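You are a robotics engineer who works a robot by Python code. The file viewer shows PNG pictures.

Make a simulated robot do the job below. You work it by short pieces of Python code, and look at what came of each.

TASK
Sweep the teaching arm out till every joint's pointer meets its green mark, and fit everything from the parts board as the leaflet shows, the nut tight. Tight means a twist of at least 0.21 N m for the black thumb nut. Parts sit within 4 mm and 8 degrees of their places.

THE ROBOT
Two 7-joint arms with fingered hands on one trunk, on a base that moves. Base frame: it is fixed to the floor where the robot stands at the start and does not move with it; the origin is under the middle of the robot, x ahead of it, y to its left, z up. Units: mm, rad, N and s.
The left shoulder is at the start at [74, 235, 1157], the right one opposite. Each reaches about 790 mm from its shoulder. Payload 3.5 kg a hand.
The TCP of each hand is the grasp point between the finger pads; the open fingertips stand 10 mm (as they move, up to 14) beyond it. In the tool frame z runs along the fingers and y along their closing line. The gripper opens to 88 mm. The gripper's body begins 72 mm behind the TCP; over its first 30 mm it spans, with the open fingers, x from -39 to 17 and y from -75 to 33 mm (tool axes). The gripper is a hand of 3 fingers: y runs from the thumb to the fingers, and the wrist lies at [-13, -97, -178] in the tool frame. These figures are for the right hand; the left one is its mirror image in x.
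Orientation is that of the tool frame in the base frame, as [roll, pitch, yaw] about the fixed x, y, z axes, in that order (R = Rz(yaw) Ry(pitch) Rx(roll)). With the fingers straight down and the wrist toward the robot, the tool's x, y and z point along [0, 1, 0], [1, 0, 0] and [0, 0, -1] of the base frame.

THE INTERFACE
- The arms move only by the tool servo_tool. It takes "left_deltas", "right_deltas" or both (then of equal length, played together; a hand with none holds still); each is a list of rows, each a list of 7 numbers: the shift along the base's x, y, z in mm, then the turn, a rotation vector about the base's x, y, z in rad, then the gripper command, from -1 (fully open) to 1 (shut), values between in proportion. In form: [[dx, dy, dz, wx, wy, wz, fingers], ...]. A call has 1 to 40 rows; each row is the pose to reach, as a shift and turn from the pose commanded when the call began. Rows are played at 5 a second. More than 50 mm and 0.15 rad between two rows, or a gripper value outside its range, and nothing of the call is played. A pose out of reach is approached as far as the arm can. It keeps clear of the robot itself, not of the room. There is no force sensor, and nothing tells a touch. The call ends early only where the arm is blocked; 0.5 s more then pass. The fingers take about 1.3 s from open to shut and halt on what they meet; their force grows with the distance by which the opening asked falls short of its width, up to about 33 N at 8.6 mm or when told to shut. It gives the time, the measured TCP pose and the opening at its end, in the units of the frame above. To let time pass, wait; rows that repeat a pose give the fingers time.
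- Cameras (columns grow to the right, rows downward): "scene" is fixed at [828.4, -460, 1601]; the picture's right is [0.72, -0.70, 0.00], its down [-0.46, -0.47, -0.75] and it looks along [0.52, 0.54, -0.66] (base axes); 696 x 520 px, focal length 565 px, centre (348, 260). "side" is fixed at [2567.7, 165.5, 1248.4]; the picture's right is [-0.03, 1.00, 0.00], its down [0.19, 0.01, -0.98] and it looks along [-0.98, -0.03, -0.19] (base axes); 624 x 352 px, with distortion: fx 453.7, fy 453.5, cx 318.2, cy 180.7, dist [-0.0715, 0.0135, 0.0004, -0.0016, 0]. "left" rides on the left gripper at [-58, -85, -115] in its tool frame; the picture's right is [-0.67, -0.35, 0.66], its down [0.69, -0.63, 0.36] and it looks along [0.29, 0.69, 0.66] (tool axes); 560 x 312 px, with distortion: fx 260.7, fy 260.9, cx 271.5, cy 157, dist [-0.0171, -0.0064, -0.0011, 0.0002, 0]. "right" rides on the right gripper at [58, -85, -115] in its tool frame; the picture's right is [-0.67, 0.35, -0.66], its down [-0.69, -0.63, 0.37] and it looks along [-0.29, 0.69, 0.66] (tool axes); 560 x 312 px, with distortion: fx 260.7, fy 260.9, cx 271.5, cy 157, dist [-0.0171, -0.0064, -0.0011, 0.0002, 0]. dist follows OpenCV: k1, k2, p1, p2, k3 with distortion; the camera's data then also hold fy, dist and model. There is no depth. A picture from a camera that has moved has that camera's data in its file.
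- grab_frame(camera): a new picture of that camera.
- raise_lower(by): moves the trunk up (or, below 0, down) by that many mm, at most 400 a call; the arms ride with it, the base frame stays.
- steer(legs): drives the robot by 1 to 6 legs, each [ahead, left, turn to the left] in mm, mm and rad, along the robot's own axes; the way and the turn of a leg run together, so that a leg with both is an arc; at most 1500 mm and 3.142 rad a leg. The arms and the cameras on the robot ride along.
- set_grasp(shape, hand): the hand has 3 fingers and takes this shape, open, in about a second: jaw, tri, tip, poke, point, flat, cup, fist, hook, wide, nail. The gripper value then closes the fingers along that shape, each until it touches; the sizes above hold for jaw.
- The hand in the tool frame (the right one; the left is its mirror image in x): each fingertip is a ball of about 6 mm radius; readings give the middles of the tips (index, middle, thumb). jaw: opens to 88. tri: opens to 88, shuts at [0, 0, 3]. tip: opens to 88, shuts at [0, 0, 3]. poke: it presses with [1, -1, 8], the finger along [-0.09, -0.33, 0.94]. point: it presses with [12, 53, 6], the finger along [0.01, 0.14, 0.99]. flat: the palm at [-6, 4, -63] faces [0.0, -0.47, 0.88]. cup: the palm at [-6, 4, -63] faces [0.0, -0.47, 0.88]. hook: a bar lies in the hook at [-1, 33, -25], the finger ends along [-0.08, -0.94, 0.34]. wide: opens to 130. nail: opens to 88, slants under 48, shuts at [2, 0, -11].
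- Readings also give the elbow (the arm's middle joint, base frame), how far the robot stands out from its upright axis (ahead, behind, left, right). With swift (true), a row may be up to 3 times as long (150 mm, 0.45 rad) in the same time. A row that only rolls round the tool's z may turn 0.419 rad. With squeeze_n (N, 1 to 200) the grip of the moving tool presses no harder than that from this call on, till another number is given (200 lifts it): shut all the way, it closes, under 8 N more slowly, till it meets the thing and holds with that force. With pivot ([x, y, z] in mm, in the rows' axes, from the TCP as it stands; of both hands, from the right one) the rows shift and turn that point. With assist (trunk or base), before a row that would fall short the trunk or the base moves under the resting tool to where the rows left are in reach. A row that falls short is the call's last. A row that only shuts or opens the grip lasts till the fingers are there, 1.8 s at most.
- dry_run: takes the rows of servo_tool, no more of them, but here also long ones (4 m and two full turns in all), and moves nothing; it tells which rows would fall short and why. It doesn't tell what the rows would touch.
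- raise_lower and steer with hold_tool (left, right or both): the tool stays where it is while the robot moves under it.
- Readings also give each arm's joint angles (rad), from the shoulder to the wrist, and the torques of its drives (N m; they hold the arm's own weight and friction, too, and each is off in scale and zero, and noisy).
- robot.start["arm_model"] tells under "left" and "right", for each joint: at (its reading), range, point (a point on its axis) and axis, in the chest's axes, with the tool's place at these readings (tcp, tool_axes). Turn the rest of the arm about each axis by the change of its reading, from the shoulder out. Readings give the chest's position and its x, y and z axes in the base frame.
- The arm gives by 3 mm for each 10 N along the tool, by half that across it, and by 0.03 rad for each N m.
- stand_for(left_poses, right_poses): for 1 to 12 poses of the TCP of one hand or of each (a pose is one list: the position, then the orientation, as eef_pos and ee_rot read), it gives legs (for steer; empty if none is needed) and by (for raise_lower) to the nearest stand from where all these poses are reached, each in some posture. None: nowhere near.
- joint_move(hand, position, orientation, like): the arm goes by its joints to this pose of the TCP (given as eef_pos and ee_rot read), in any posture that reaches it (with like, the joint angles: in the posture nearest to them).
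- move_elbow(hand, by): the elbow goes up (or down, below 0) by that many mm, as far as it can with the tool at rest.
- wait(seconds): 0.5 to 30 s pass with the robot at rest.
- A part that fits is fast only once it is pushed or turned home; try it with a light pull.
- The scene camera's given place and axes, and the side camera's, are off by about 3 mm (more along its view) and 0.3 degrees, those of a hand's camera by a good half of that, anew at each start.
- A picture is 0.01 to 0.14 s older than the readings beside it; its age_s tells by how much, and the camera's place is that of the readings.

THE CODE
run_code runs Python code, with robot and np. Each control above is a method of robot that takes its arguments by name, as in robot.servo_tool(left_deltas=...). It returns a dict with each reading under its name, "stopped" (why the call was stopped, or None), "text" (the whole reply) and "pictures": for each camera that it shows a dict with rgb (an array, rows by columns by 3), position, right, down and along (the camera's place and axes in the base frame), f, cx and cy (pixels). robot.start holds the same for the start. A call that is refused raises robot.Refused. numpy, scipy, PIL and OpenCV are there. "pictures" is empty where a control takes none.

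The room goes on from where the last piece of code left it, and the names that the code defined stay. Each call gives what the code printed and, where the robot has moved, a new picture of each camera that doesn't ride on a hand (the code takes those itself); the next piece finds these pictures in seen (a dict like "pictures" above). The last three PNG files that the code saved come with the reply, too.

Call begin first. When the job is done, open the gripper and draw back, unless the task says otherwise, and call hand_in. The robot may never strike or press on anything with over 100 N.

Request:
begin()

```text
The code runs in /workdir/runs/start0.
time: 0.0
left_eef_pos: [498.2, 257.6, 1172.9]
left_ee_rot: [3.141, 0.002, 1.572]
left_grip_width: 87.5
left_shape: jaw
left_fingertips: [[-5.2, 49.4, 1.6], [9.3, 50.0, 3.3], [0.0, -50.3, 0.8]]
left_joint angles: [1.443, 1.33, -0.593, 1.941, 2.08, -2.087, 1.599]
left_joint torques: [8.83, 6.97, 6.21, -1.38, -0.32, 0.06, 0.05]
left_elbow: [253.9, 472.4, 1209.6]
right_eef_pos: [512.8, -212.1, 1181.8]
right_ee_rot: [-3.14, -0.001, 1.571]
right_grip_width: 87.3
right_shape: jaw
right_fingertips: [[5.5, 48.9, 1.5], [-9.3, 49.5, 3.1], [0.2, -49.3, 1.8]]
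right_joint angles: [1.904, 1.344, -1.175, 1.89, -2.203, 1.773, -2.686]
right_joint torques: [10.9, 2.24, 5.71, -1.13, -0.18, -0.38, 0.04]
right_elbow: [252.6, -446.6, 1278.9]
trunk travel left (down, up): [-225.0, 230.0]
robot x, y, heading: [2.5, 0.6, 0.002]
stands out: [577.0, 230.0, 546.0, 514.0]
chest position: [15.9, 0.7, 1148.0]
chest axes: [[0.9897, 0.0, -0.1429], [0.0, 1.0, -0.0002], [0.1429, 0.0002, 0.9897]]
at 0 s; pictures: scene, side
```

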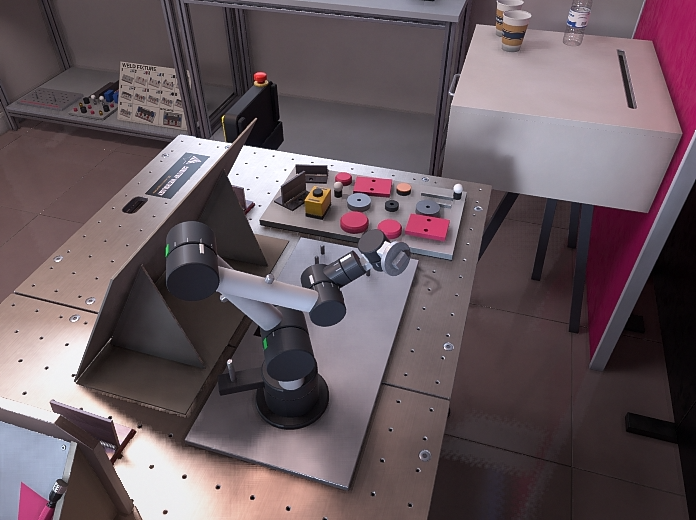

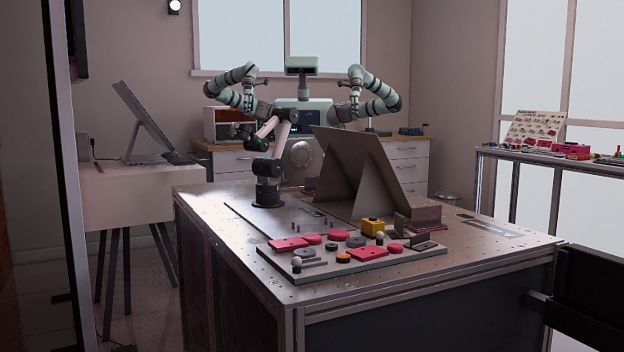

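```python
from PIL import Image
import json
print(robot.start.keys())
print(robot.start["arm_model"])
def save(p,name,scale=2,crop=None):
    im=Image.fromarray(p['rgb'] if isinstance(p,dict) else p)
    if crop: im=im.crop(crop)
    im=im.resize((int(im.width*scale),int(im.height*scale)),Image.LANCZOS)
    im.save(name)
P0=robot.start['pictures']
for k,v in P0.items(): print(k,{a:b for a,b in v.items() if a!='rgb'})
save(P0['scene'],'s0.png',2.2)
l=robot.grab_frame(camera='left'); r=robot.grab_frame(camera='right')
print(l.keys())
print({a:b for a,b in l['pictures']['left'].items() if a!='rgb'})
save(l['pictures']['left'],'l.png');save(r['pictures']['right'],'r.png')
```

```text
dict_keys(['stopped', 'text', 'time', 'left_eef_pos', 'left_ee_rot', 'left_grip_width', 'left_shape', 'left_fingertips', 'left_joint angles', 'left_joint torques', 'left_elbow', 'right_eef_pos', 'right_ee_rot', 'right_grip_width', 'right_shape', 'right_fingertips', 'right_joint angles', 'right_joint torques', 'right_elbow', 'trunk travel left (down, up)', 'robot x, y, heading', 'stands out', 'chest position', 'chest axes', 'pictures', 'arm_model'])
{'left': {'at': [1.44409, 1.32994, -0.59428, 1.94081, 2.08026, -2.08759, 1.59872], 'range': [[-1.15192, 2.96706], [-0.40143, 2.56563], [-2.56563, 2.56563], [0.03491, 2.51327], [-2.86234, 2.86234], [-2.86234, 2.86234], [-3.00197, 3.00197]], 'point': [[36.2, 172.8, 0.8], [55.9, 235.1, 17.5], [102.0, 310.8, 35.0], [226.3, 473.0, 94.2], [278.5, 419.9, 154.7], [347.6, 270.3, 257.8], [386.7, 270.3, 219.2]], 'axis': [[0.001, -0.9553, -0.2957], [0.1233, -0.2933, 0.948], [-0.5102, -0.8382, -0.1929], [0.6362, -0.2168, -0.7404], [-0.3551, 0.7697, -0.5305], [-0.9641, 0.0227, -0.2647], [-0.7117, -0.0005, 0.7025]], 'slides': [False, False, False, False, False, False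, False], 'tcp': [469.3, 257.7, 96.0], 'tool_axes': [[-0.0014, 1.0, -0.0008], [0.9894, 0.0015, 0.1456], [0.1456, -0.0006, -0.9893]]}, 'right': {'at': [1.9045, 1.34338, -1.17461, 1.88967, -2.20295, 1.7736, -2.68641], 'range': [[-1.15192, 2.96706], [-0.40143, 2.56563], [-2.56563, 2.56563], [0.03491, 2.51327], [-2.86234, 2.86234], [-2.86234, 2.86234], [-3.00197, 3.00197]], 'point': [[36.2, -173.2, 0.8], [55.0, -232.8, 26.1], [97.8, -303.0, 63.5], [215.8, -448.6, 164.2], [275.2, -387.3, 208.0], [361.8, -224.0, 268.2], [400.9, -224.0, 229.6]], 'axis': [[-0.0009, -0.9554, 0.2954], [0.3303, -0.2791, -0.9017], [0.4742, -0.7769, 0.4142], [-0.6197, 0.0396, 0.7838], [0.4452, 0.8402, 0.3095], [0.0882, 0.7778, -0.6223], [0.7112, 0.0, -0.703]], 'slides': [False, False, False, False, False, False, False], 'tcp': [483.4, -211.3, 106.3], 'tool_axes': [[0.0001, 1.0, 0.0001], [0.9894, -0.0001, 0.145], [0.145, 0.0001, -0.9894]]}}
scene {'position': array([ 828.4, -460. , 1601. ]), 'right': array([ 0.7154, -0.6987,  0.    ]), 'down': array([-0.4637, -0.4748, -0.748 ]), 'along': array([ 0.5226,  0.5352, -0.6637]), 'f': 565.0, 'cx': 348.0, 'cy': 260.0, 'age_s': 0.016}
right {'position': array([ 428.9, -154. , 1297.3]), 'right': array([ 0.3484, -0.6709,  0.6547]), 'down': array([-0.6304, -0.6846, -0.3661]), 'along': array([ 0.6937, -0.2852, -0.6614]), 'f': 260.7, 'cx': 271.5, 'cy': 157.0, 'fy': 260.9, 'dist': array([-0.0171, -0.0064, -0.0011,  0.0002,  0.    ]), 'model': 'radial', 'age_s': 0.015}
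left {'position': array([ 412.4,  199.4, 1288.5]), 'right': array([-0.3496, -0.6699, -0.655 ]), 'down': array([-0.6301,  0.6856, -0.3647]), 'along': array([ 0.6934,  0.2852, -0.6618]), 'f': 260.7, 'cx': 271.5, 'cy': 157.0, 'fy': 260.9, 'dist': array([-0.0171, -0.0064, -0.0011,  0.0002,  0.    ]), 'model': 'radial', 'age_s': 0.024}
side {'position': array([2567.7,  165.5, 1248.4]), 'right': array([-0.0312,  0.9995,  0.    ]), 'down': array([ 0.1866,  0.0058, -0.9824]), 'along': array([-0.9819, -0.0307, -0.1867]), 'f': 453.7, 'cx': 318.2, 'cy': 180.7, 'fy': 453.5, 'dist': array([-0.0715,  0.0135,  0.0004, -0.0016,  0.    ]), 'model': 'radial', 'age_s': 0.032}
dict_keys(['stopped', 'text', 'taken', 'pictures'])
{'position': array([ 412.4,  199.4, 1288.5]), 'right': array([-0.3496, -0.6699, -0.655 ]), 'down': array([-0.6301,  0.6856, -0.3647]), 'along': array([ 0.6934,  0.2852, -0.6618]), 'f': 260.7, 'cx': 271.5, 'cy': 157.0, 'fy': 260.9, 'dist': array([-0.0171, -0.0064, -0.0011,  0.0002,  0.    ]), 'model': 'radial', 'age_s': 0.024}
at 0 s; pictures: s0.png, l.png, r.png
```

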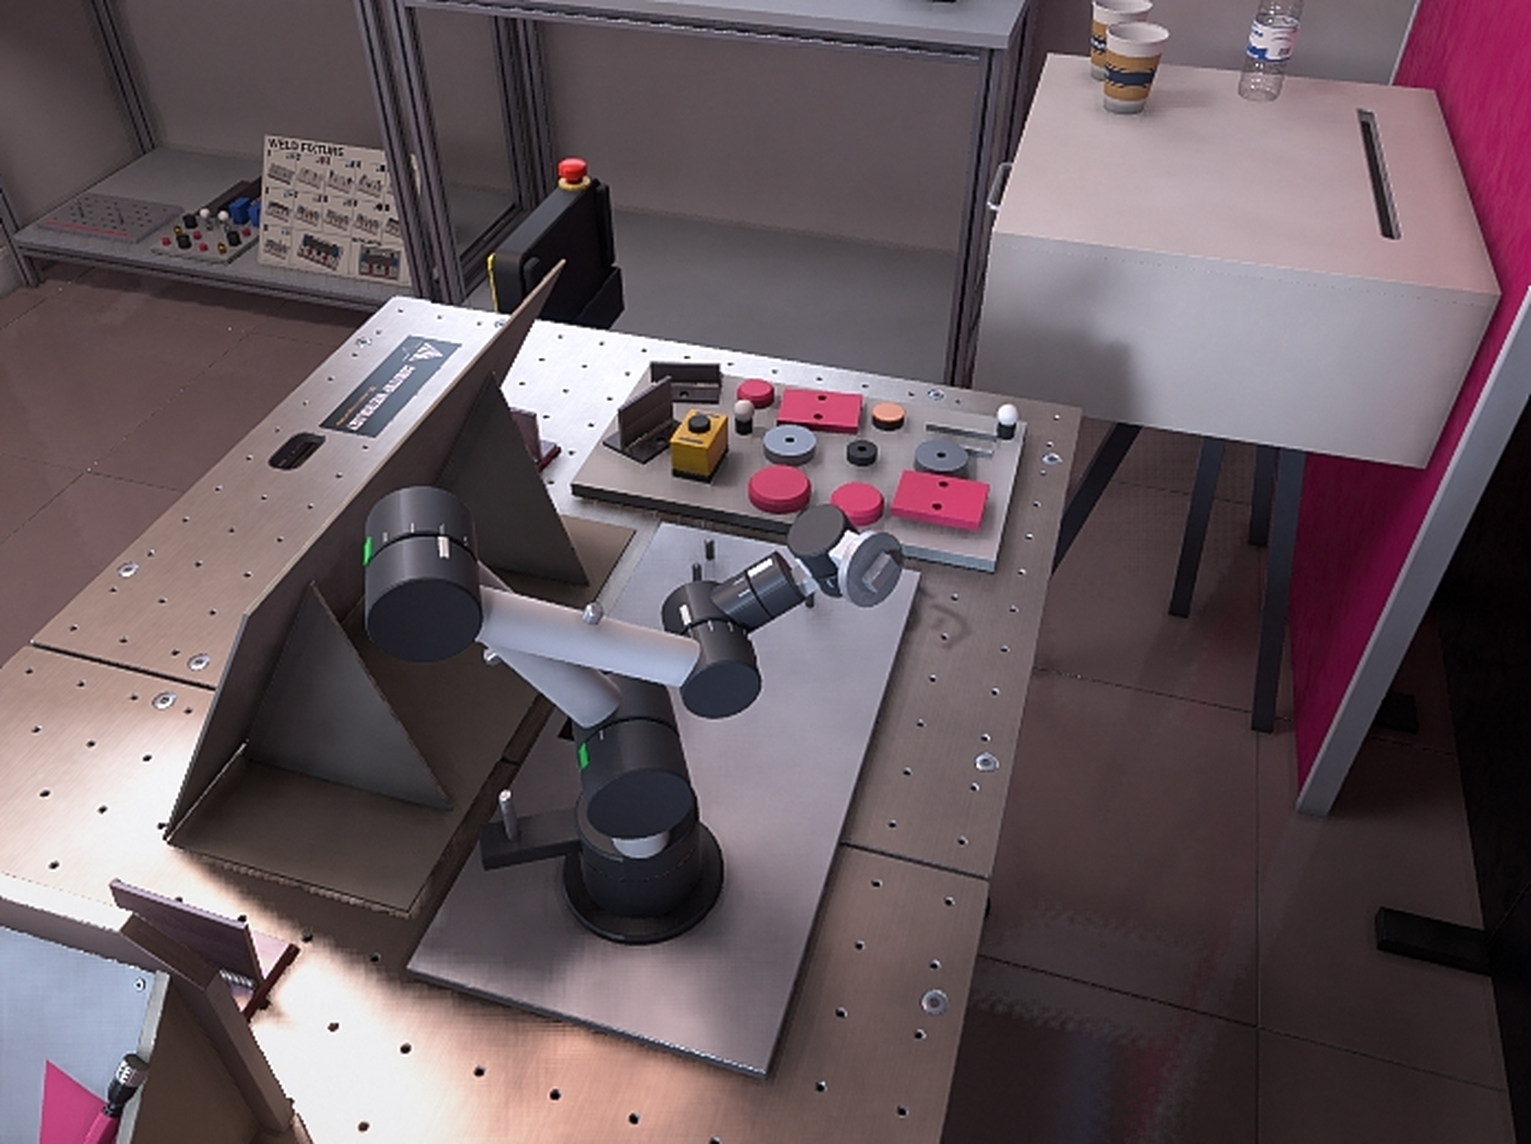

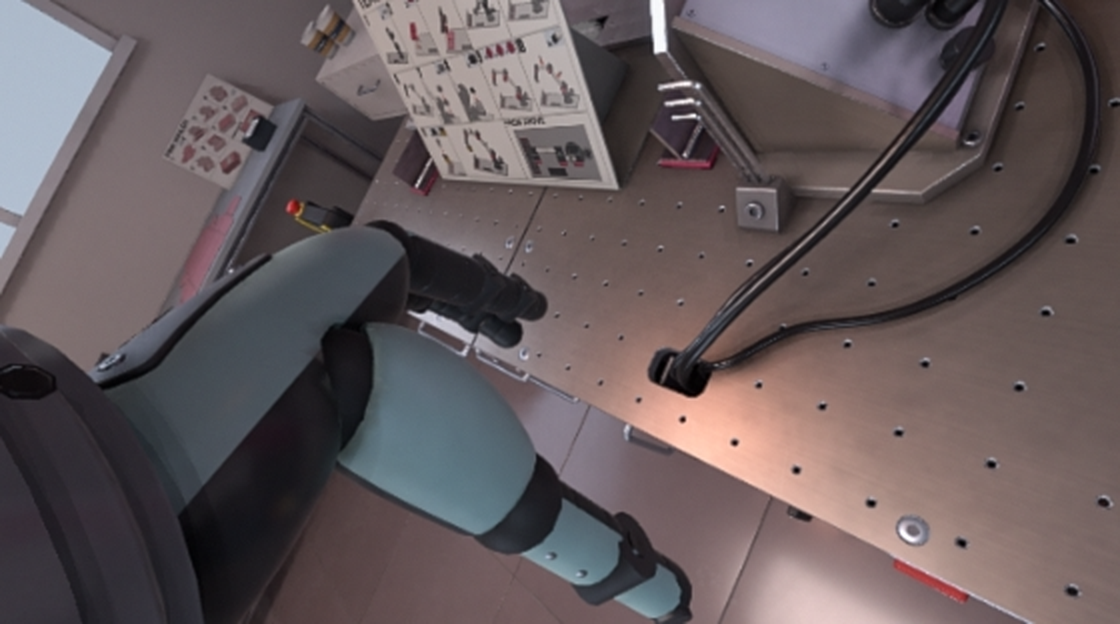

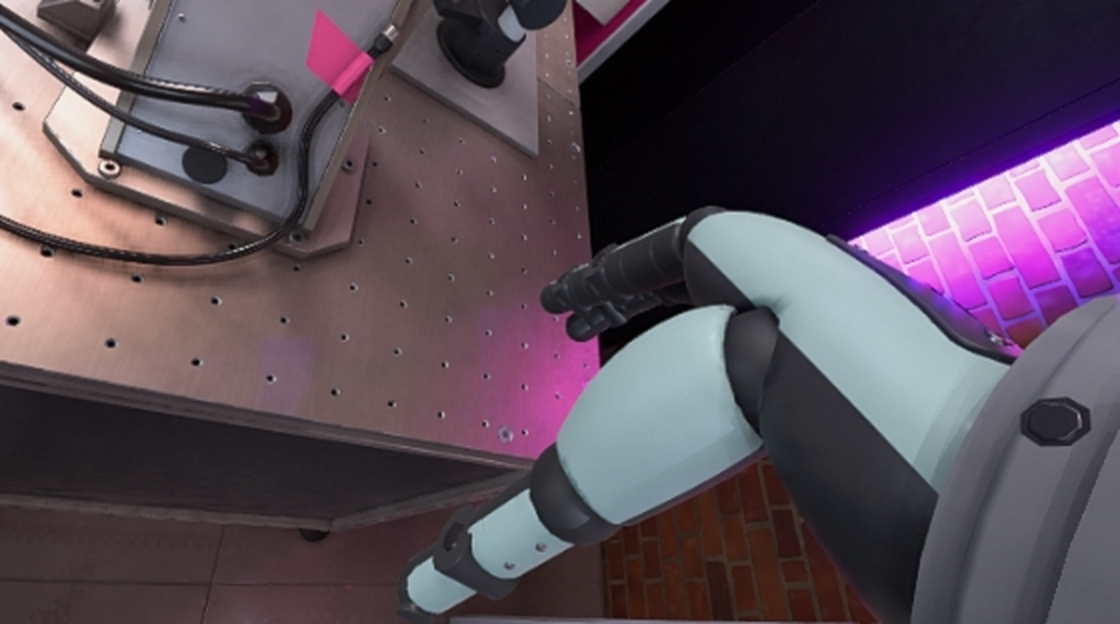

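```python
import cv2
from scipy.spatial.transform import Rotation as Rot
def ray(p,u,v):
    fx=p['f'];fy=p.get('fy',fx)
    if 'dist' in p and p['dist'] is not None:
        K=np.array([[fx,0,p['cx']],[0,fy,p['cy']],[0,0,1.]])
        x,y=cv2.undistortPoints(np.array([[[u,v]]],float),K,np.array(p['dist'],float))[0,0]
    else:
        x=(u-p['cx'])/fx;y=(v-p['cy'])/fy
    d=np.array(p['along'])+x*np.array(p['right'])+y*np.array(p['down'])
    return np.array(p['position'],float),d/np.linalg.norm(d)
def onz(p,u,v,z):
    o,d=ray(p,u,v);return o+d*(z-o[2])/d[2]
def proj(p,X):
    X=np.atleast_2d(np.array(X,float))-np.array(p['position'])
    c=np.stack([X@p['right'],X@p['down'],X@p['along']],1)
    fx=p['f'];fy=p.get('fy',fx)
    K=np.array([[fx,0,p['cx']],[0,fy,p['cy']],[0,0,1.]])
    dist=np.array(p.get('dist',np.zeros(5)),float)
    uv,_=cv2.projectPoints(c,np.zeros(3),np.zeros(3),K,dist)
    return uv[:,0,:].squeeze()
def tri(*obs):
    A=np.zeros((3,3));b=np.zeros(3);rs=[]
    for p,u,v in obs:
        o,d=ray(p,u,v);M=np.eye(3)-np.outer(d,d);A+=M;b+=M@o;rs.append((o,d))
    X=np.linalg.solve(A,b)
    return X,[float(np.linalg.norm(np.cross(X-o,d))) for o,d in rs]
np.set_printoptions(precision=1,suppress=True,linewidth=160)
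save(P0['side'],'a.png',2.5)
save(P0['side'],'b.png',5,(160,80,480,320))
save(P0['scene'],'c.png',6,(240,140,500,300))
```

```text
at 0 s; pictures: a.png, b.png, c.png
```

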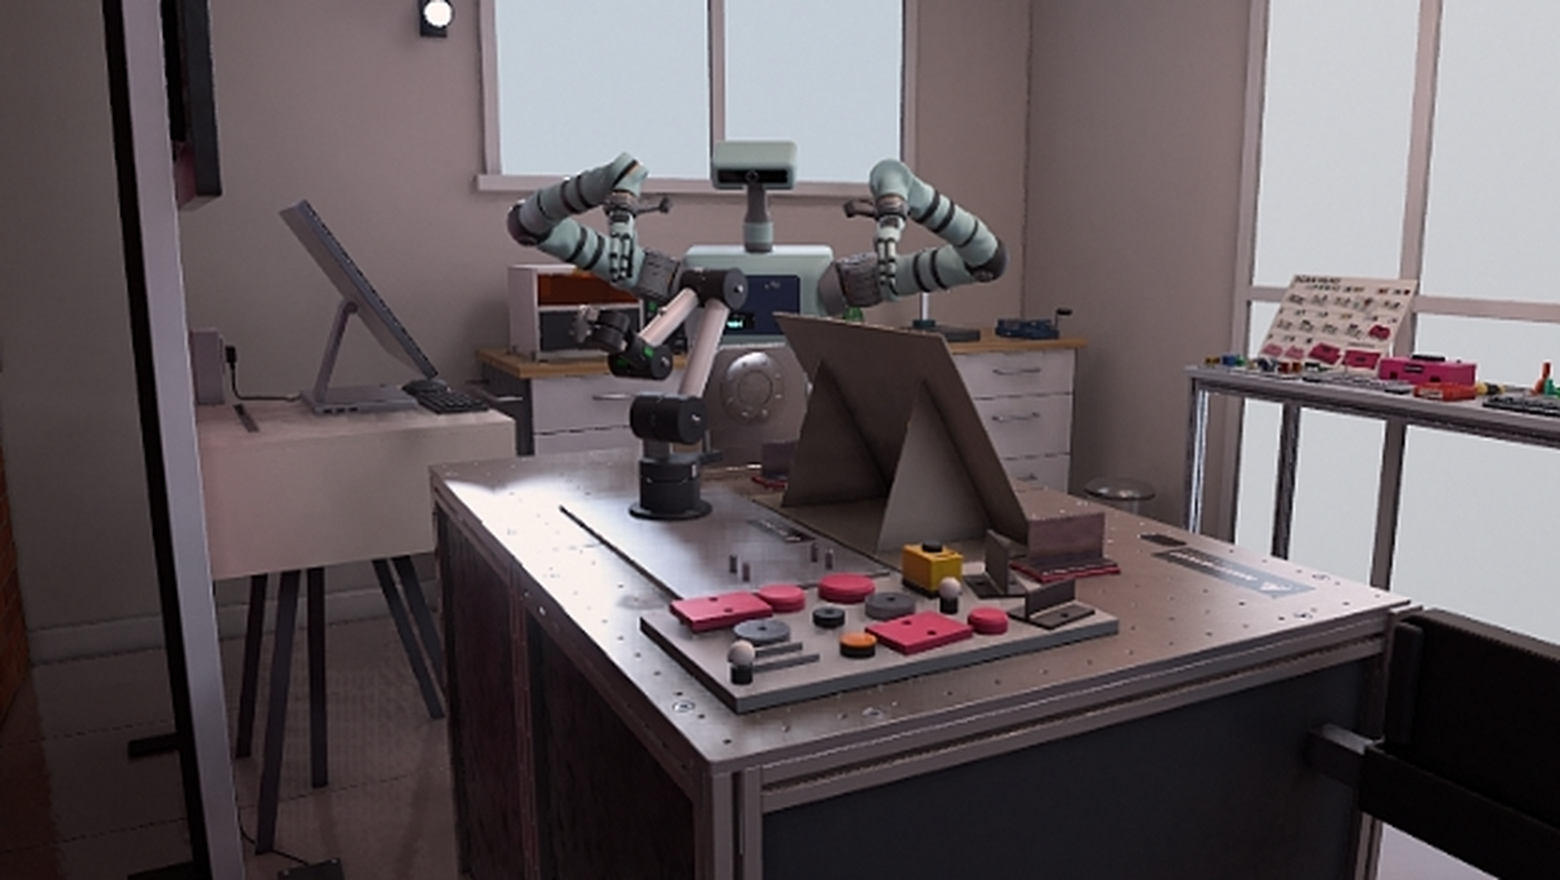

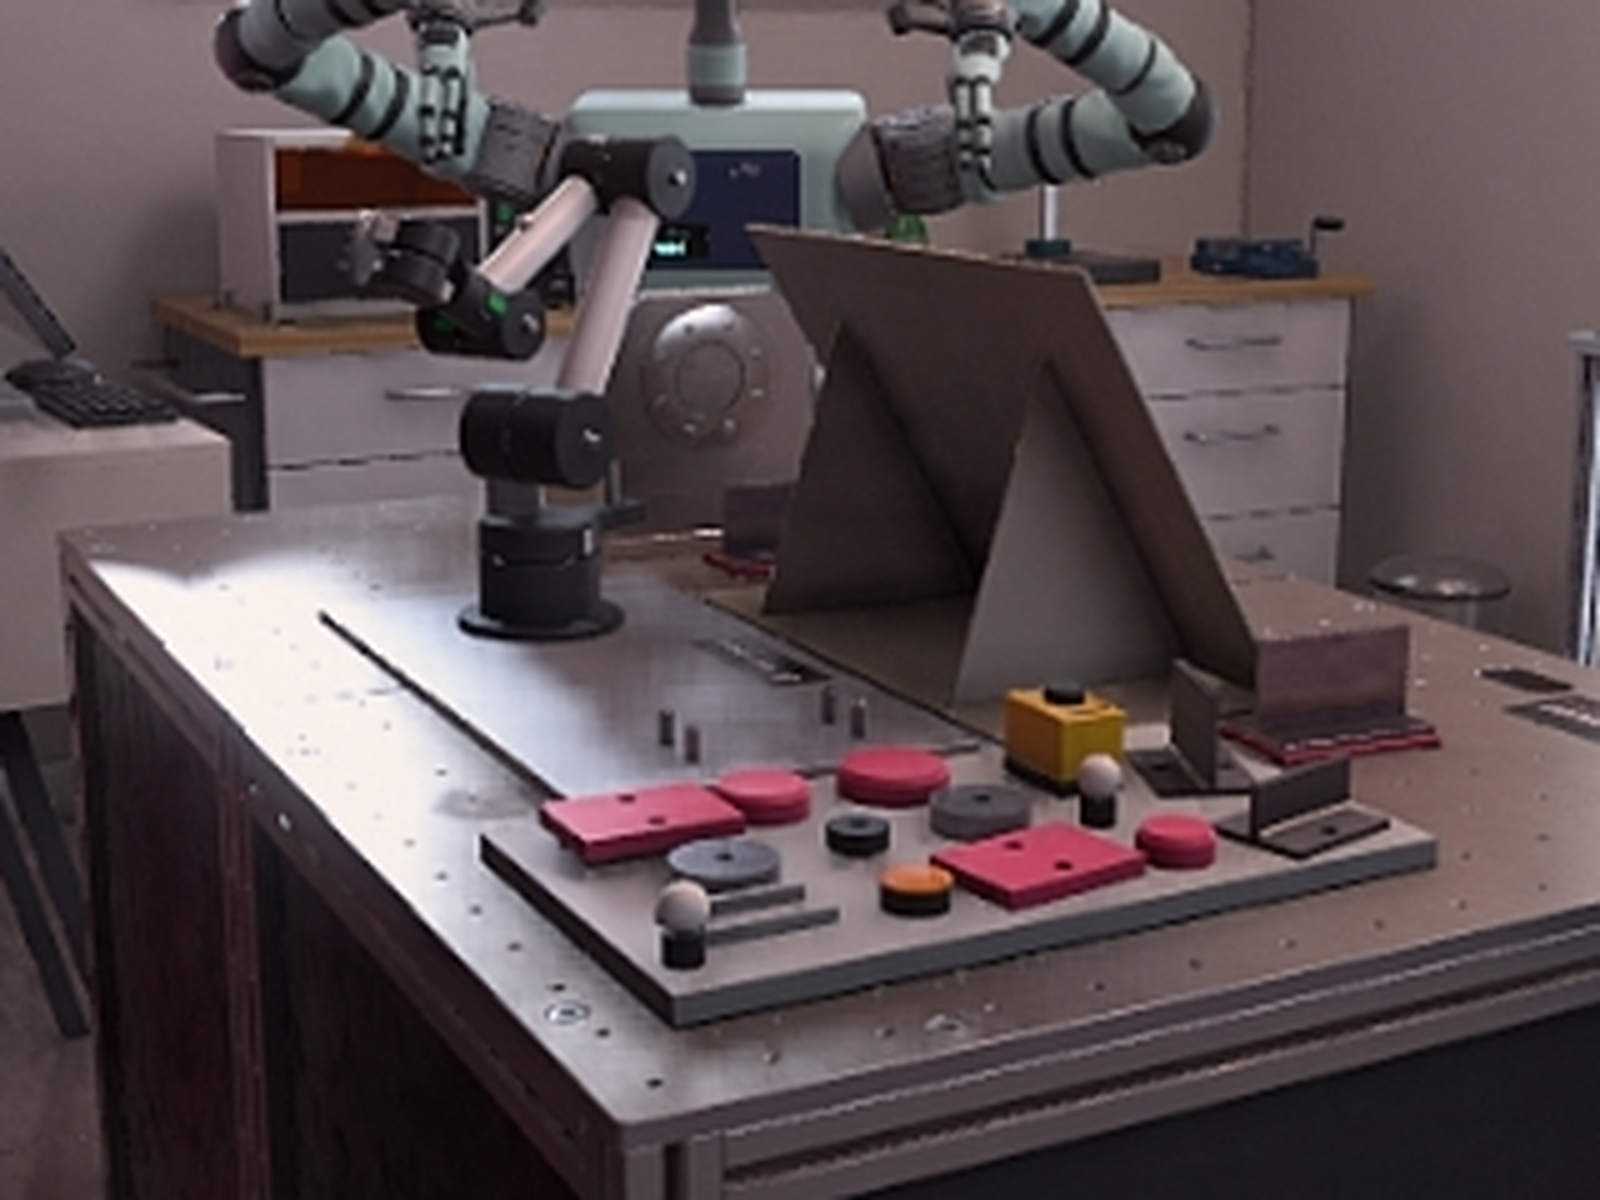

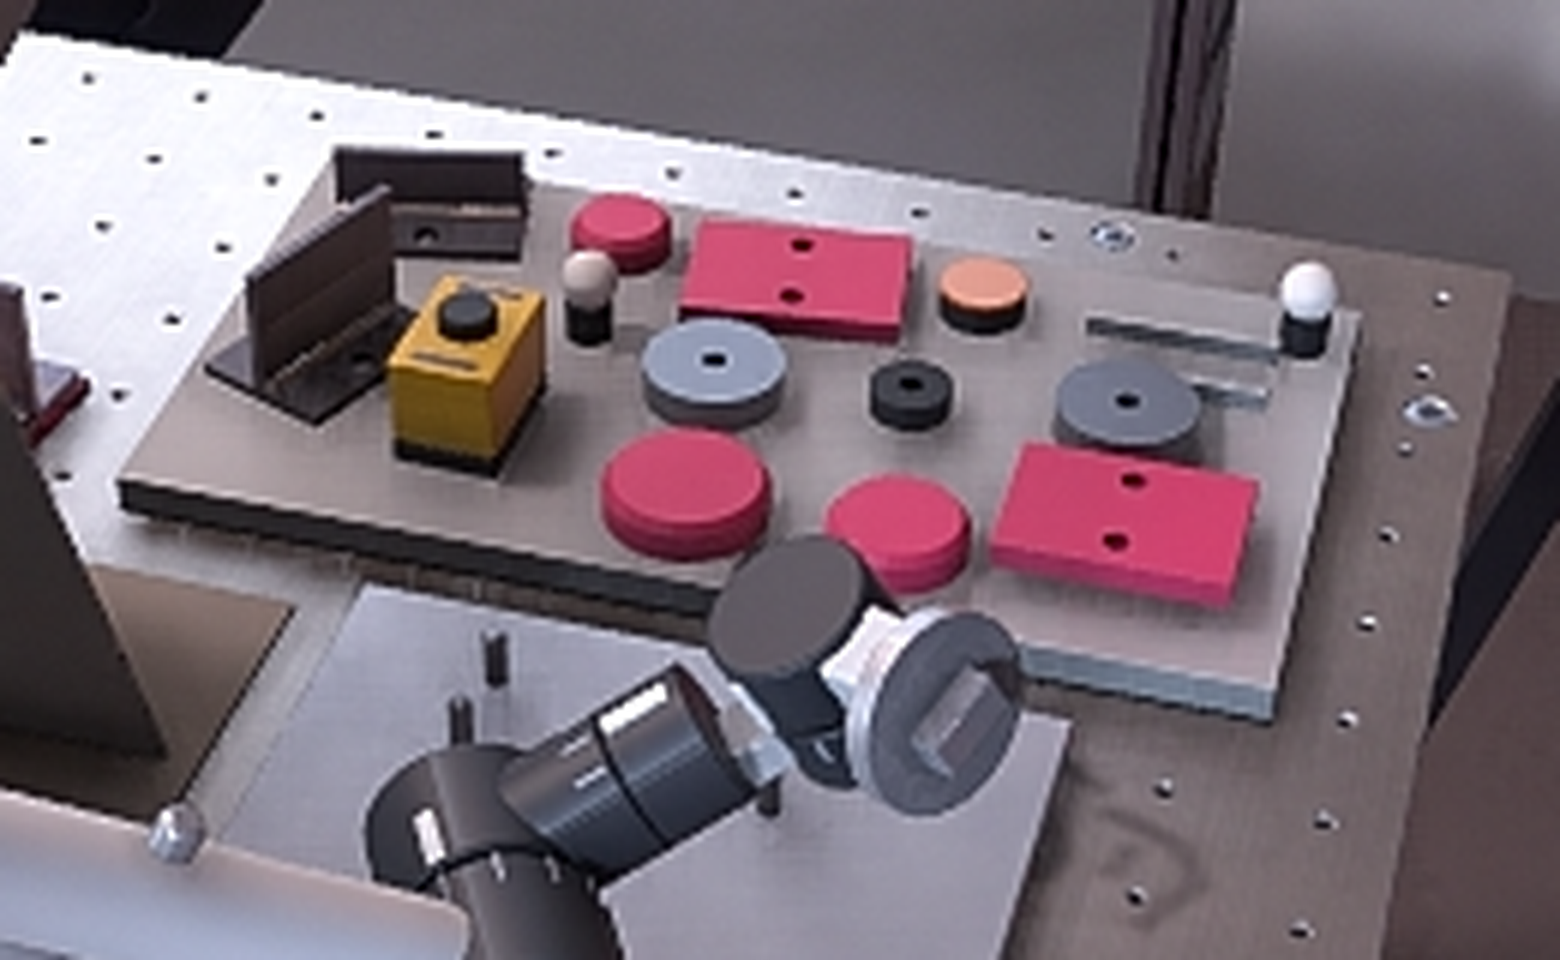

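```python
S=P0['scene'];D=P0['side']
def c2(u,v): return (240+u/6-.5+.08,140+v/6-.5+.08)
def b2(u,v): return (160+u/5-.4,80+v/5-.4)
def s2(u,v): return (u/2.2-.27,v/2.2-.27)
def a2(u,v): return (u/2.5-.3,v/2.5-.3)
for n,s,d in [('ballR',c2(1308,291),b2(683,905)),('ballL',c2(590,278),b2(1099,775)),('orange',c2(984,282),b2(917,879)),('nut',c2(911,382),b2(858,825)),('ybtn',c2(467,305),b2(1065,688)),
  ('tablecorner',c2(1508,272),b2(620,1130)),('boardcorner',c2(1360,315),b2(678,995)),('leaf top',s2(564,259),b2(1087,270)),('leaf top2',s2(246,614),b2(750,228)),('tablecorner2',s2(394,298),a2(1420,603))]:
    print(n,tri((S,*s),(D,*d)))
```

```text
ballR (array([1695.3,   93.6,  916.9]), [0.11343367288773225, 0.11343367288769103])
ballL (array([1519. ,  279.2,  917.1]), [1.149822228215447, 1.14982222821524])
orange (array([1631.1,  189.6,  905.1]), [0.6180641604081186, 0.6180641604081641])
nut (array([1564.4,  164.2,  907.1]), [0.14691648360355883, 0.14691648360330087])
ybtn (array([1452. ,  268.4,  942.4]), [0.5152075885403299, 0.5152075885402569])
tablecorner (array([1812.1,   80.7,  875.4]), [1.2251483946738766, 1.2251483946738915])
boardcorner (array([1729. ,   92.9,  891.4]), [1.116121499851287, 1.1161214998513673])
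leaf top (array([1334.8,  285.2, 1143. ]), [2.188842764205208, 2.188842764205722])
leaf top2 (array([ 967.3,   84.2, 1141.5]), [1.602633239400741, 1.6026332394008282])
tablecorner2 (array([1431. ,  787.1,  872.3]), [2.813718326096735, 2.813718326096956])
at 0 s; pictures: none, as the robot has not moved
```

```python
def ortho(p,z,x0,x1,y0,y1,res,grid=100):
    # image: up=+x, left=+y
    xs=np.arange(x1,x0,-res);ys=np.arange(y1,y0,-res)
    X,Y=np.meshgrid(xs,ys,indexing='ij')
    pts=np.stack([X.ravel(),Y.ravel(),np.full(X.size,z)],1)-np.array(p['position'])
    c=np.stack([pts@p['right'],pts@p['down'],pts@p['along']],1)
    ok=c[:,2]>1
    x=c[:,0]/np.maximum(c[:,2],1);y=c[:,1]/np.maximum(c[:,2],1)
    r2=x*x+y*y; ok&=r2<2.2
    k=np.array(p.get('dist',np.zeros(5)))
    rad=1+k[0]*r2+k[1]*r2*r2
    xd=x*rad+2*k[2]*x*y+k[3]*(r2+2*x*x);yd=y*rad+k[2]*(r2+2*y*y)+2*k[3]*x*y
    u=np.where(ok,p['f']*xd+p['cx'],-10).reshape(X.shape).astype('f4');v=np.where(ok,p.get('fy',p['f'])*yd+p['cy'],-10).reshape(X.shape).astype('f4')
    im=cv2.remap(np.ascontiguousarray(p['rgb']),u,v,cv2.INTER_CUBIC)
    if grid:
        for x in np.arange(np.ceil(x0/grid)*grid,x1,grid):
            i=int(round((x1-x)/res)); im[max(0,i):i+1,::4]=(0,255,255);cv2.putText(im,'%d'%x,(2,i-2),0,.4,(255,255,0),1)
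        for y in np.arange(np.ceil(y0/grid)*grid,y1,grid):
            j=int(round((y1-y)/res)); im[::4,max(0,j):j+1]=(0,255,255);cv2.putText(im,'%d'%y,(j+2,12),0,.4,(255,255,0),1)
    return im
im=ortho(S,874,200,2200,-800,1200,2,200)
for k in ['left','right']:
    p=(l if k=='left' else r)['pictures'][k]
    o=ortho(p,874,200,2200,-800,1200,2,200)
    m=im.sum(2)==0
    im[m]=o[m]
Image.fromarray(im).save('a.png')
Image.fromarray(ortho(S,0,0,3500,-1500,2500,4,500)).save('b.png')
Image.fromarray(ortho(D,0,-2000,2500,-2000,2500,4,500)).save('c.png')
```

```text
at 0 s; pictures: a.png, b.png, c.png
```

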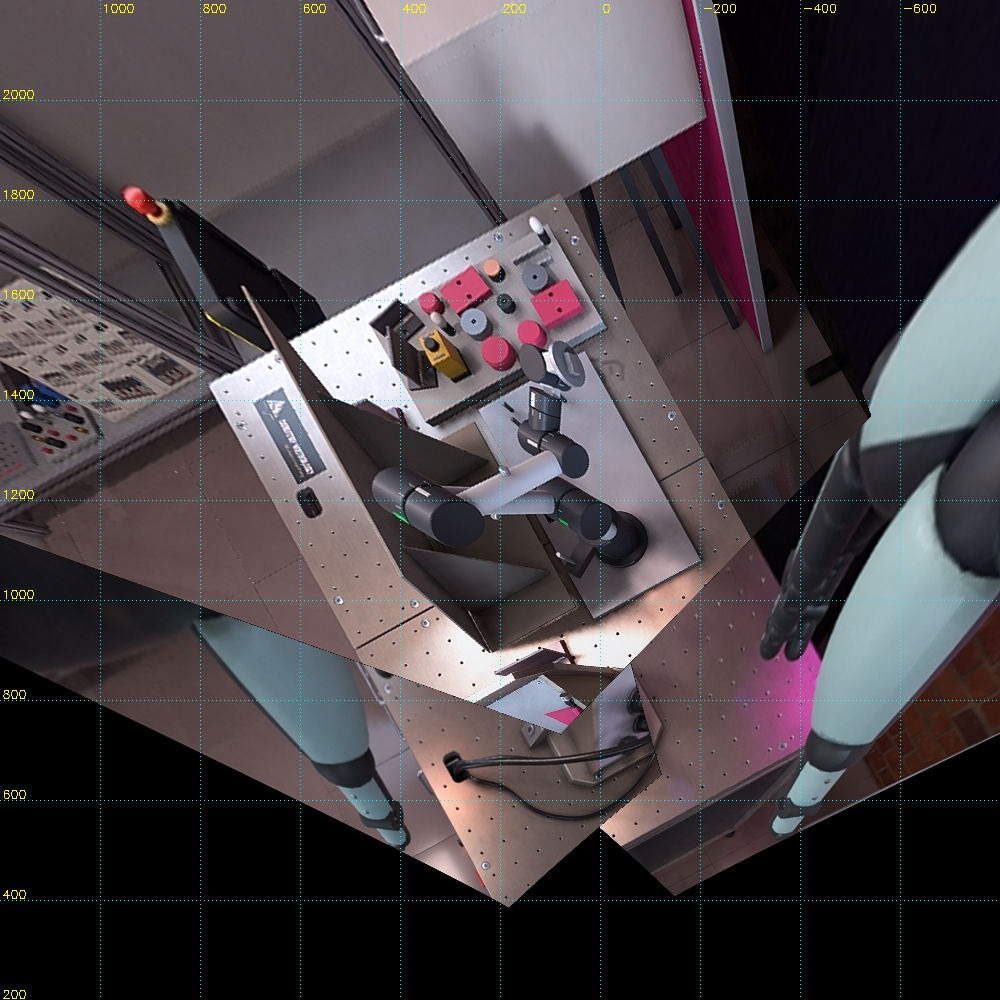

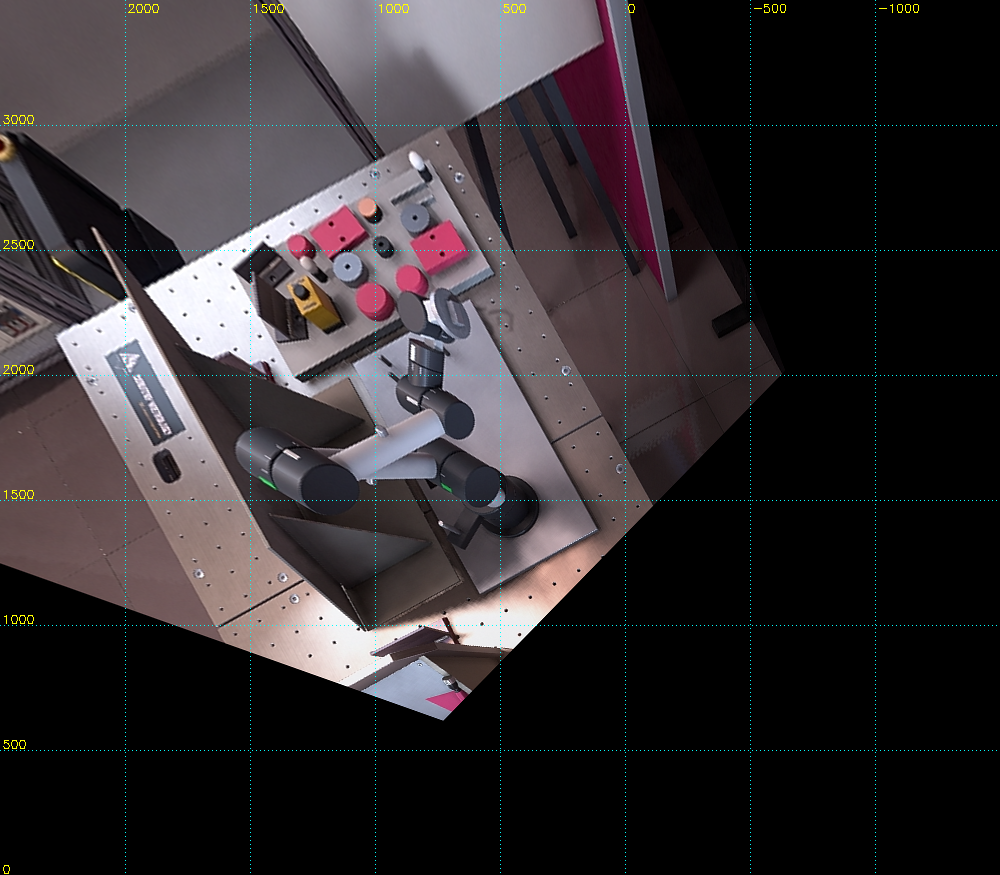

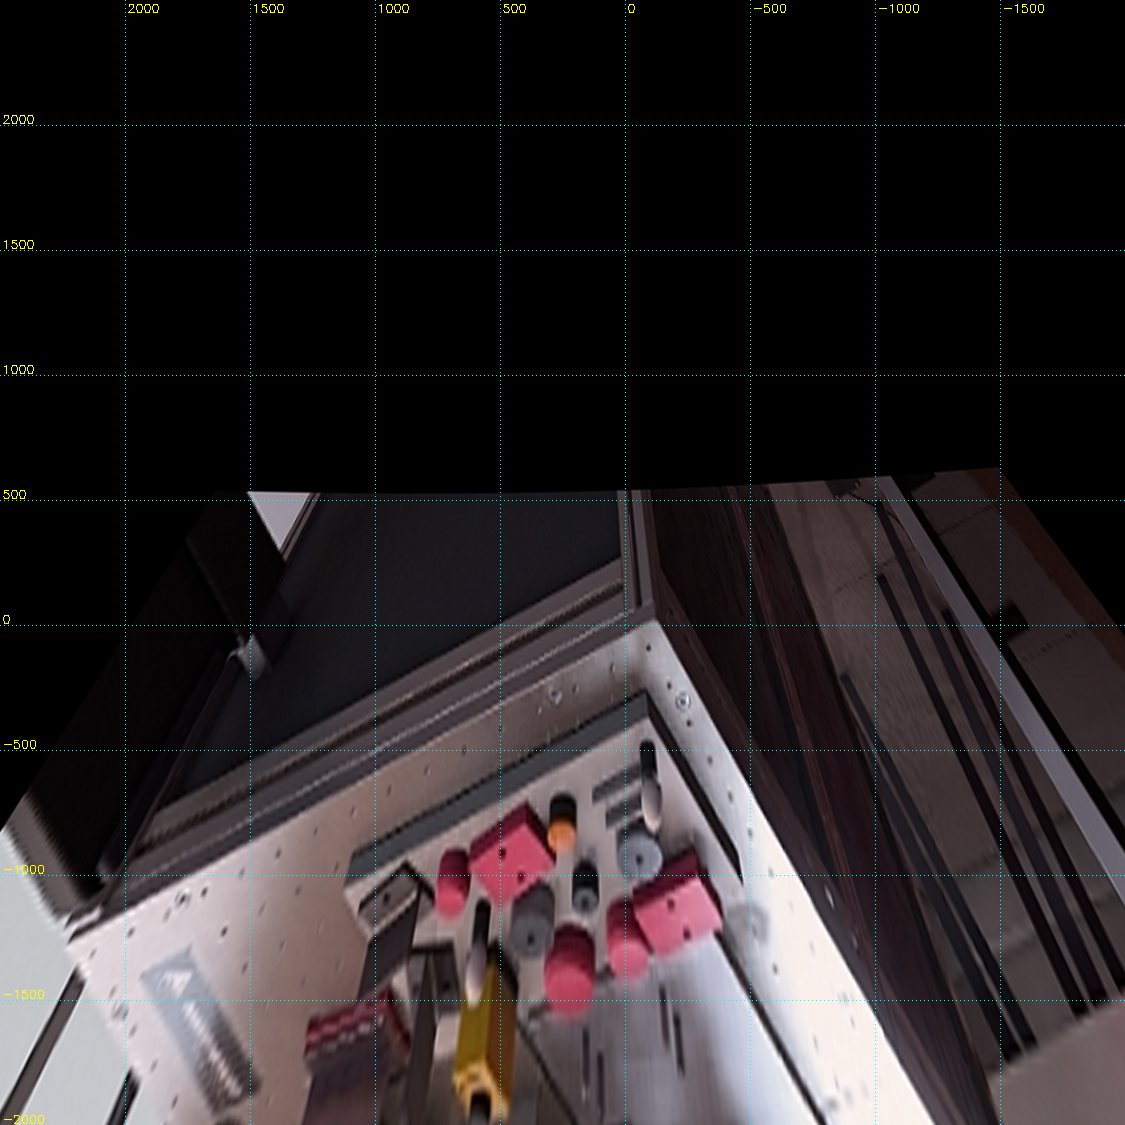

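```python
ST=dict(robot.start)
def upd(r):
    for k,v in r.items():
        if k not in('pictures',): ST[k]=v
    return r
def pose(h):
    return np.array(ST[h+'_eef_pos'],float),Rot.from_euler('xyz',ST[h+'_ee_rot']).as_matrix()
G={'left':-1.,'right':-1.}
def rows_to(h,p=None,R=None,g=None,step=40,astep=0.13,n=None,frm=None):
    p0,R0=frm if frm is not None else pose(h)
    dp=np.zeros(3) if p is None else np.array(p,float)-p0
    w=np.zeros(3) if R is None else Rot.from_matrix(R@R0.T).as_rotvec()
    if n is None: n=int(max(1,np.ceil(np.linalg.norm(dp)/step),np.ceil(np.linalg.norm(w)/astep)))
    if g is None: g=G[h]
    return [list(dp*i/n)+list(w*i/n)+[float(g)] for i in range(1,n+1)]
def brief(r,h=None):
    hs=[h] if h else ['left','right']
    s='t=%.1f stopped=%s'%(ST['time'],r.get('stopped'))
    for h in hs: s+=' | %s %s %s w=%.1f'%(h,np.round(ST[h+'_eef_pos'],1).tolist(),np.round(ST[h+'_ee_rot'],3).tolist(),ST[h+'_grip_width'])
    print(s)
def move(h,p=None,R=None,g=None,step=40,astep=0.13,quiet=False,**kw):
    rows=rows_to(h,p,R,g,step,astep)
    if g is not None: G[h]=g
    assert len(rows)<=40,len(rows)
    r=upd(robot.servo_tool(**{h+'_deltas':rows},**kw))
    if not quiet or r['stopped']: brief(r,h)
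    return r
def RZ(a): return Rot.from_rotvec([0,0,a]).as_matrix()
def grab(c): return robot.grab_frame(camera=c)['pictures'][c]
def upright(p,scale=1.6,size=None):
    # rotate picture so that world up is up
    up=np.array([0,0,1.]);a=np.degrees(np.arctan2(up@p['right'],-(up@p['down'])))
    im=Image.fromarray(p['rgb']);im=im.resize((int(im.width*scale),int(im.height*scale)),Image.LANCZOS)
    return im.rotate(a,Image.BICUBIC,expand=True)
def sheet(ims,name,cols=2):
    ims=[Image.fromarray(i) if isinstance(i,np.ndarray) else i for i in ims]
    w=max(i.width for i in ims);h=max(i.height for i in ims);rows=(len(ims)+cols-1)//cols
    o=Image.new('RGB',(w*cols,h*rows))
    for k,i in enumerate(ims): o.paste(i,((k%cols)*w,(k//cols)*h))
    o.save(name)
PL=[l['pictures']['left']];PR=[r['pictures']['right']]
HOME={h:pose(h) for h in ['left','right']}
for a in [0.7,1.4]:
    rl=rows_to('left',None,RZ(a)@HOME['left'][1],n=6);rr=rows_to('right',None,RZ(-a)@HOME['right'][1],n=6)
    x=upd(robot.servo_tool(left_deltas=rl,right_deltas=rr));brief(x)
    PL.append(grab('left'));PR.append(grab('right'))
print(x['text'])
sheet([upright(p,1.2) for p in PL[1:]+PR[1:]],'a.png')
```

```text
t=2.5 stopped=None | left [496.3, 257.4, 1173.4] [-3.137, -0.003, 2.271] w=87.5 | right [511.4, -210.3, 1181.9] [-3.14, -0.001, 0.87] w=87.4
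t=4.2 stopped=None | left [496.0, 256.7, 1174.2] [3.134, 0.004, 2.976] w=87.5 | right [511.4, -211.7, 1183.9] [-3.14, 0.003, 0.164] w=87.4
time: 4.2
left_eef_pos: [496.0, 256.7, 1174.2]
left_ee_rot: [3.134, 0.004, 2.976]
left_grip_width: 87.5
left_shape: jaw
left_fingertips: [[-5.2, 49.4, 1.6], [9.3, 50.0, 3.3], [0.0, -50.3, 0.8]]
left_joint angles: [2.505, 1.056, -2.061, 1.667, 2.623, -2.264, 3.019]
left_joint torques: [9.26, 0.87, 5.19, -3.48, -0.45, -0.29, 0.08]
left_elbow: [250.5, 356.0, 1381.8]
right_eef_pos: [511.4, -211.7, 1183.9]
right_ee_rot: [-3.14, 0.003, 0.164]
right_grip_width: 87.4
right_shape: jaw
right_fingertips: [[5.5, 48.9, 1.5], [-9.3, 49.5, 3.1], [0.2, -49.3, 1.8]]
right_joint angles: [2.388, 0.939, -1.871, 1.522, -2.313, 2.47, -1.876]
right_joint torques: [12.02, 1.88, 4.63, -1.73, -0.25, -0.34, 0.05]
right_elbow: [283.6, -325.5, 1368.2]
left joints allow a turn about the tool's z of: [2.793, -0.175]
right joints allow a turn about the tool's z of: [1.047, -1.745]
trunk travel left (down, up): [-225.0, 230.0]
robot x, y, heading: [2.5, 0.6, 0.002]
stands out: [572.0, 230.0, 432.0, 403.0]
chest position: [16.1, -0.5, 1147.0]
chest axes: [[0.9896, 0.0, -0.1439], [0.0, 1.0, 0.0001], [0.1439, -0.0001, 0.9896]]
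at 4 s; pictures: scene, side, a.png
```

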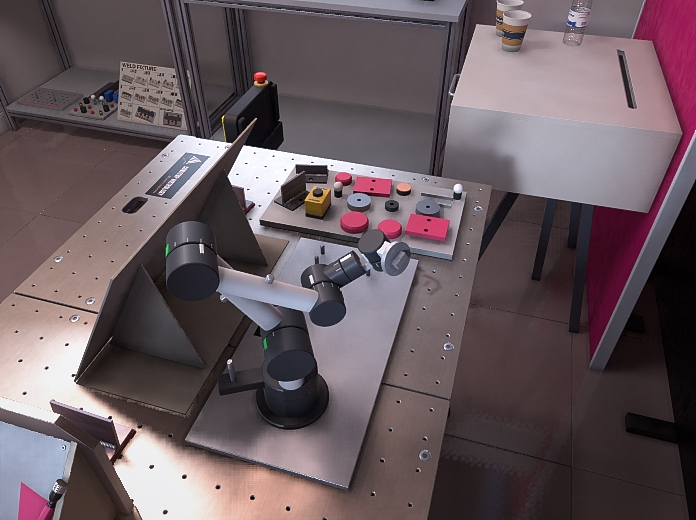

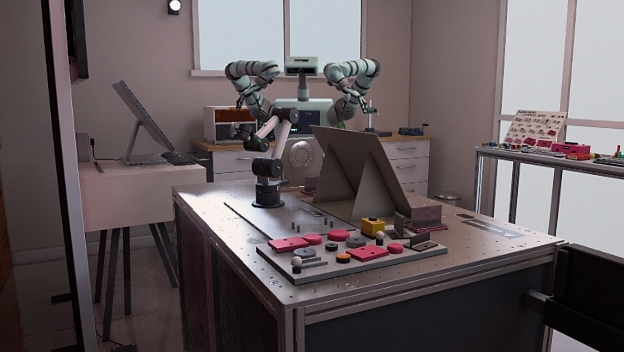

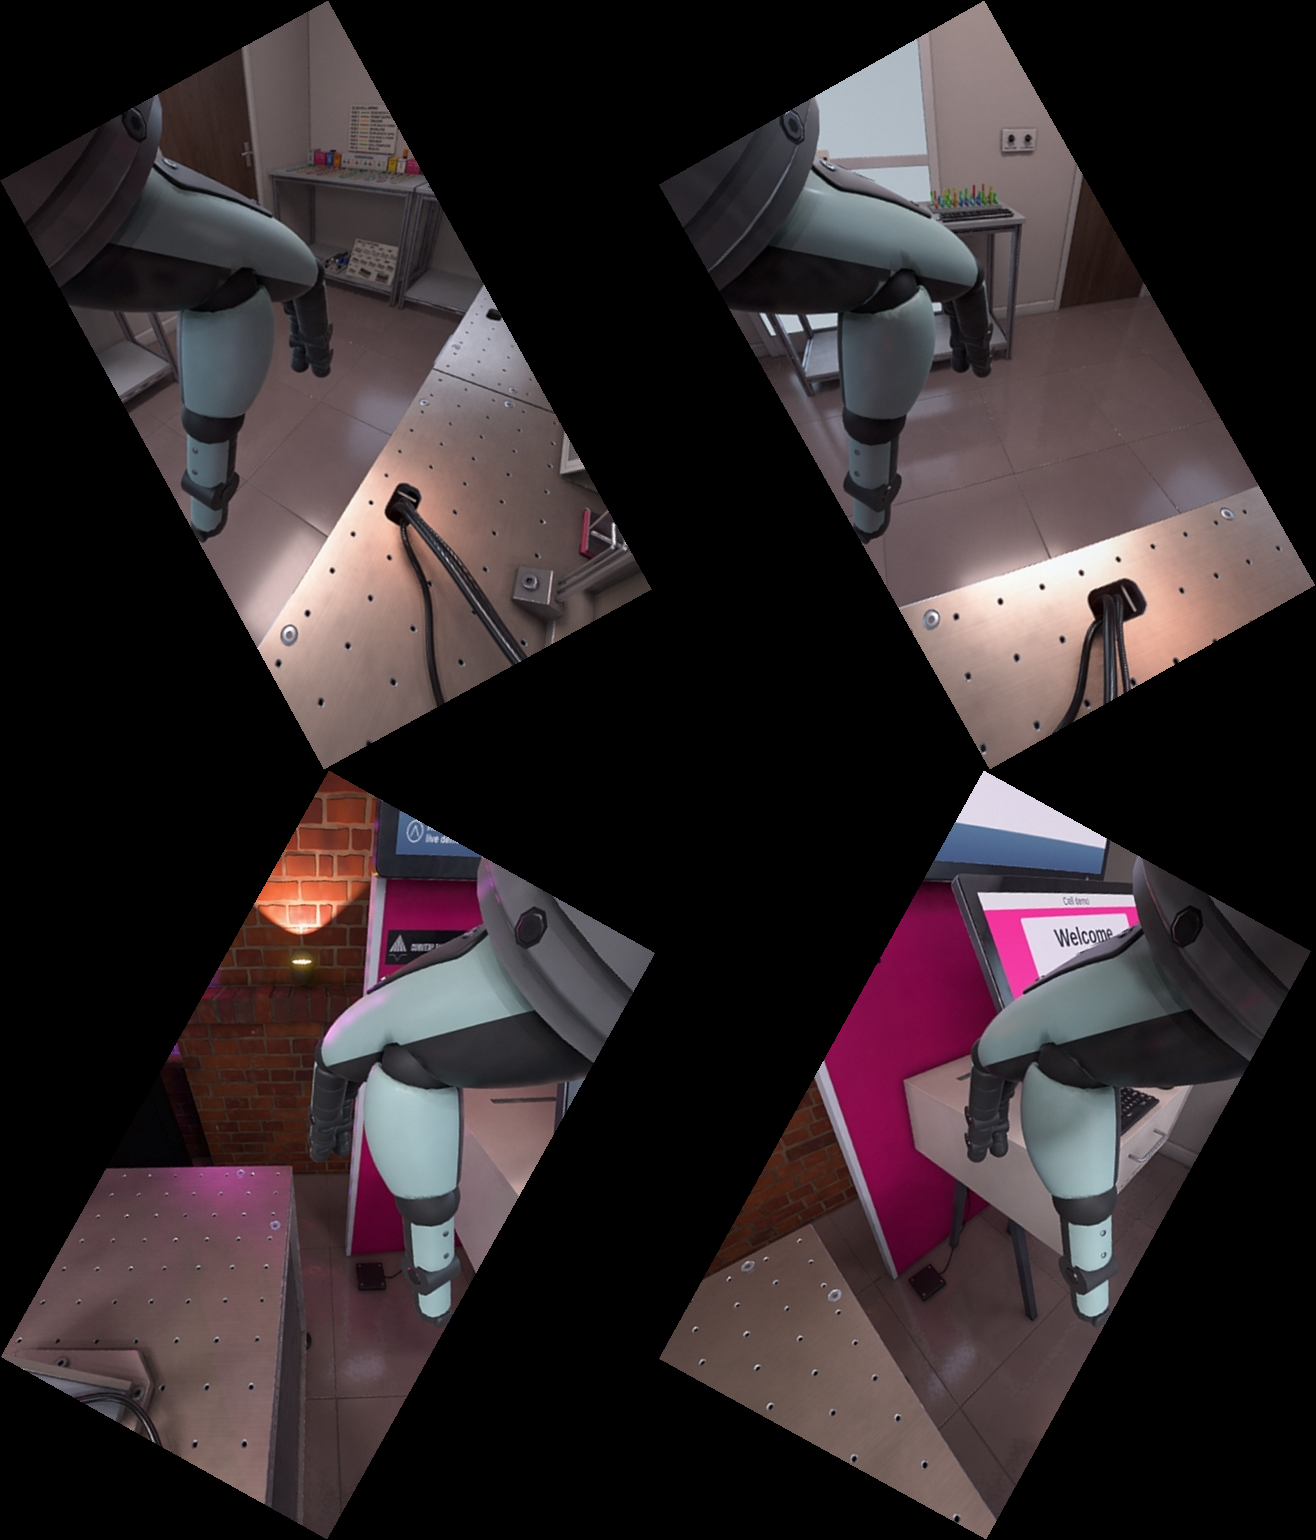

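```python
sheet([ortho(p,0,-1000,2600,-2000,2400,6,500) for p in PL[1:]+PR],'a.png',3)
sheet([ortho(p,874,-400,1400,-1200,1000,3,200) for p in PR[1:]],'b.png',2)
```

```text
at 4 s; pictures: b.png
```

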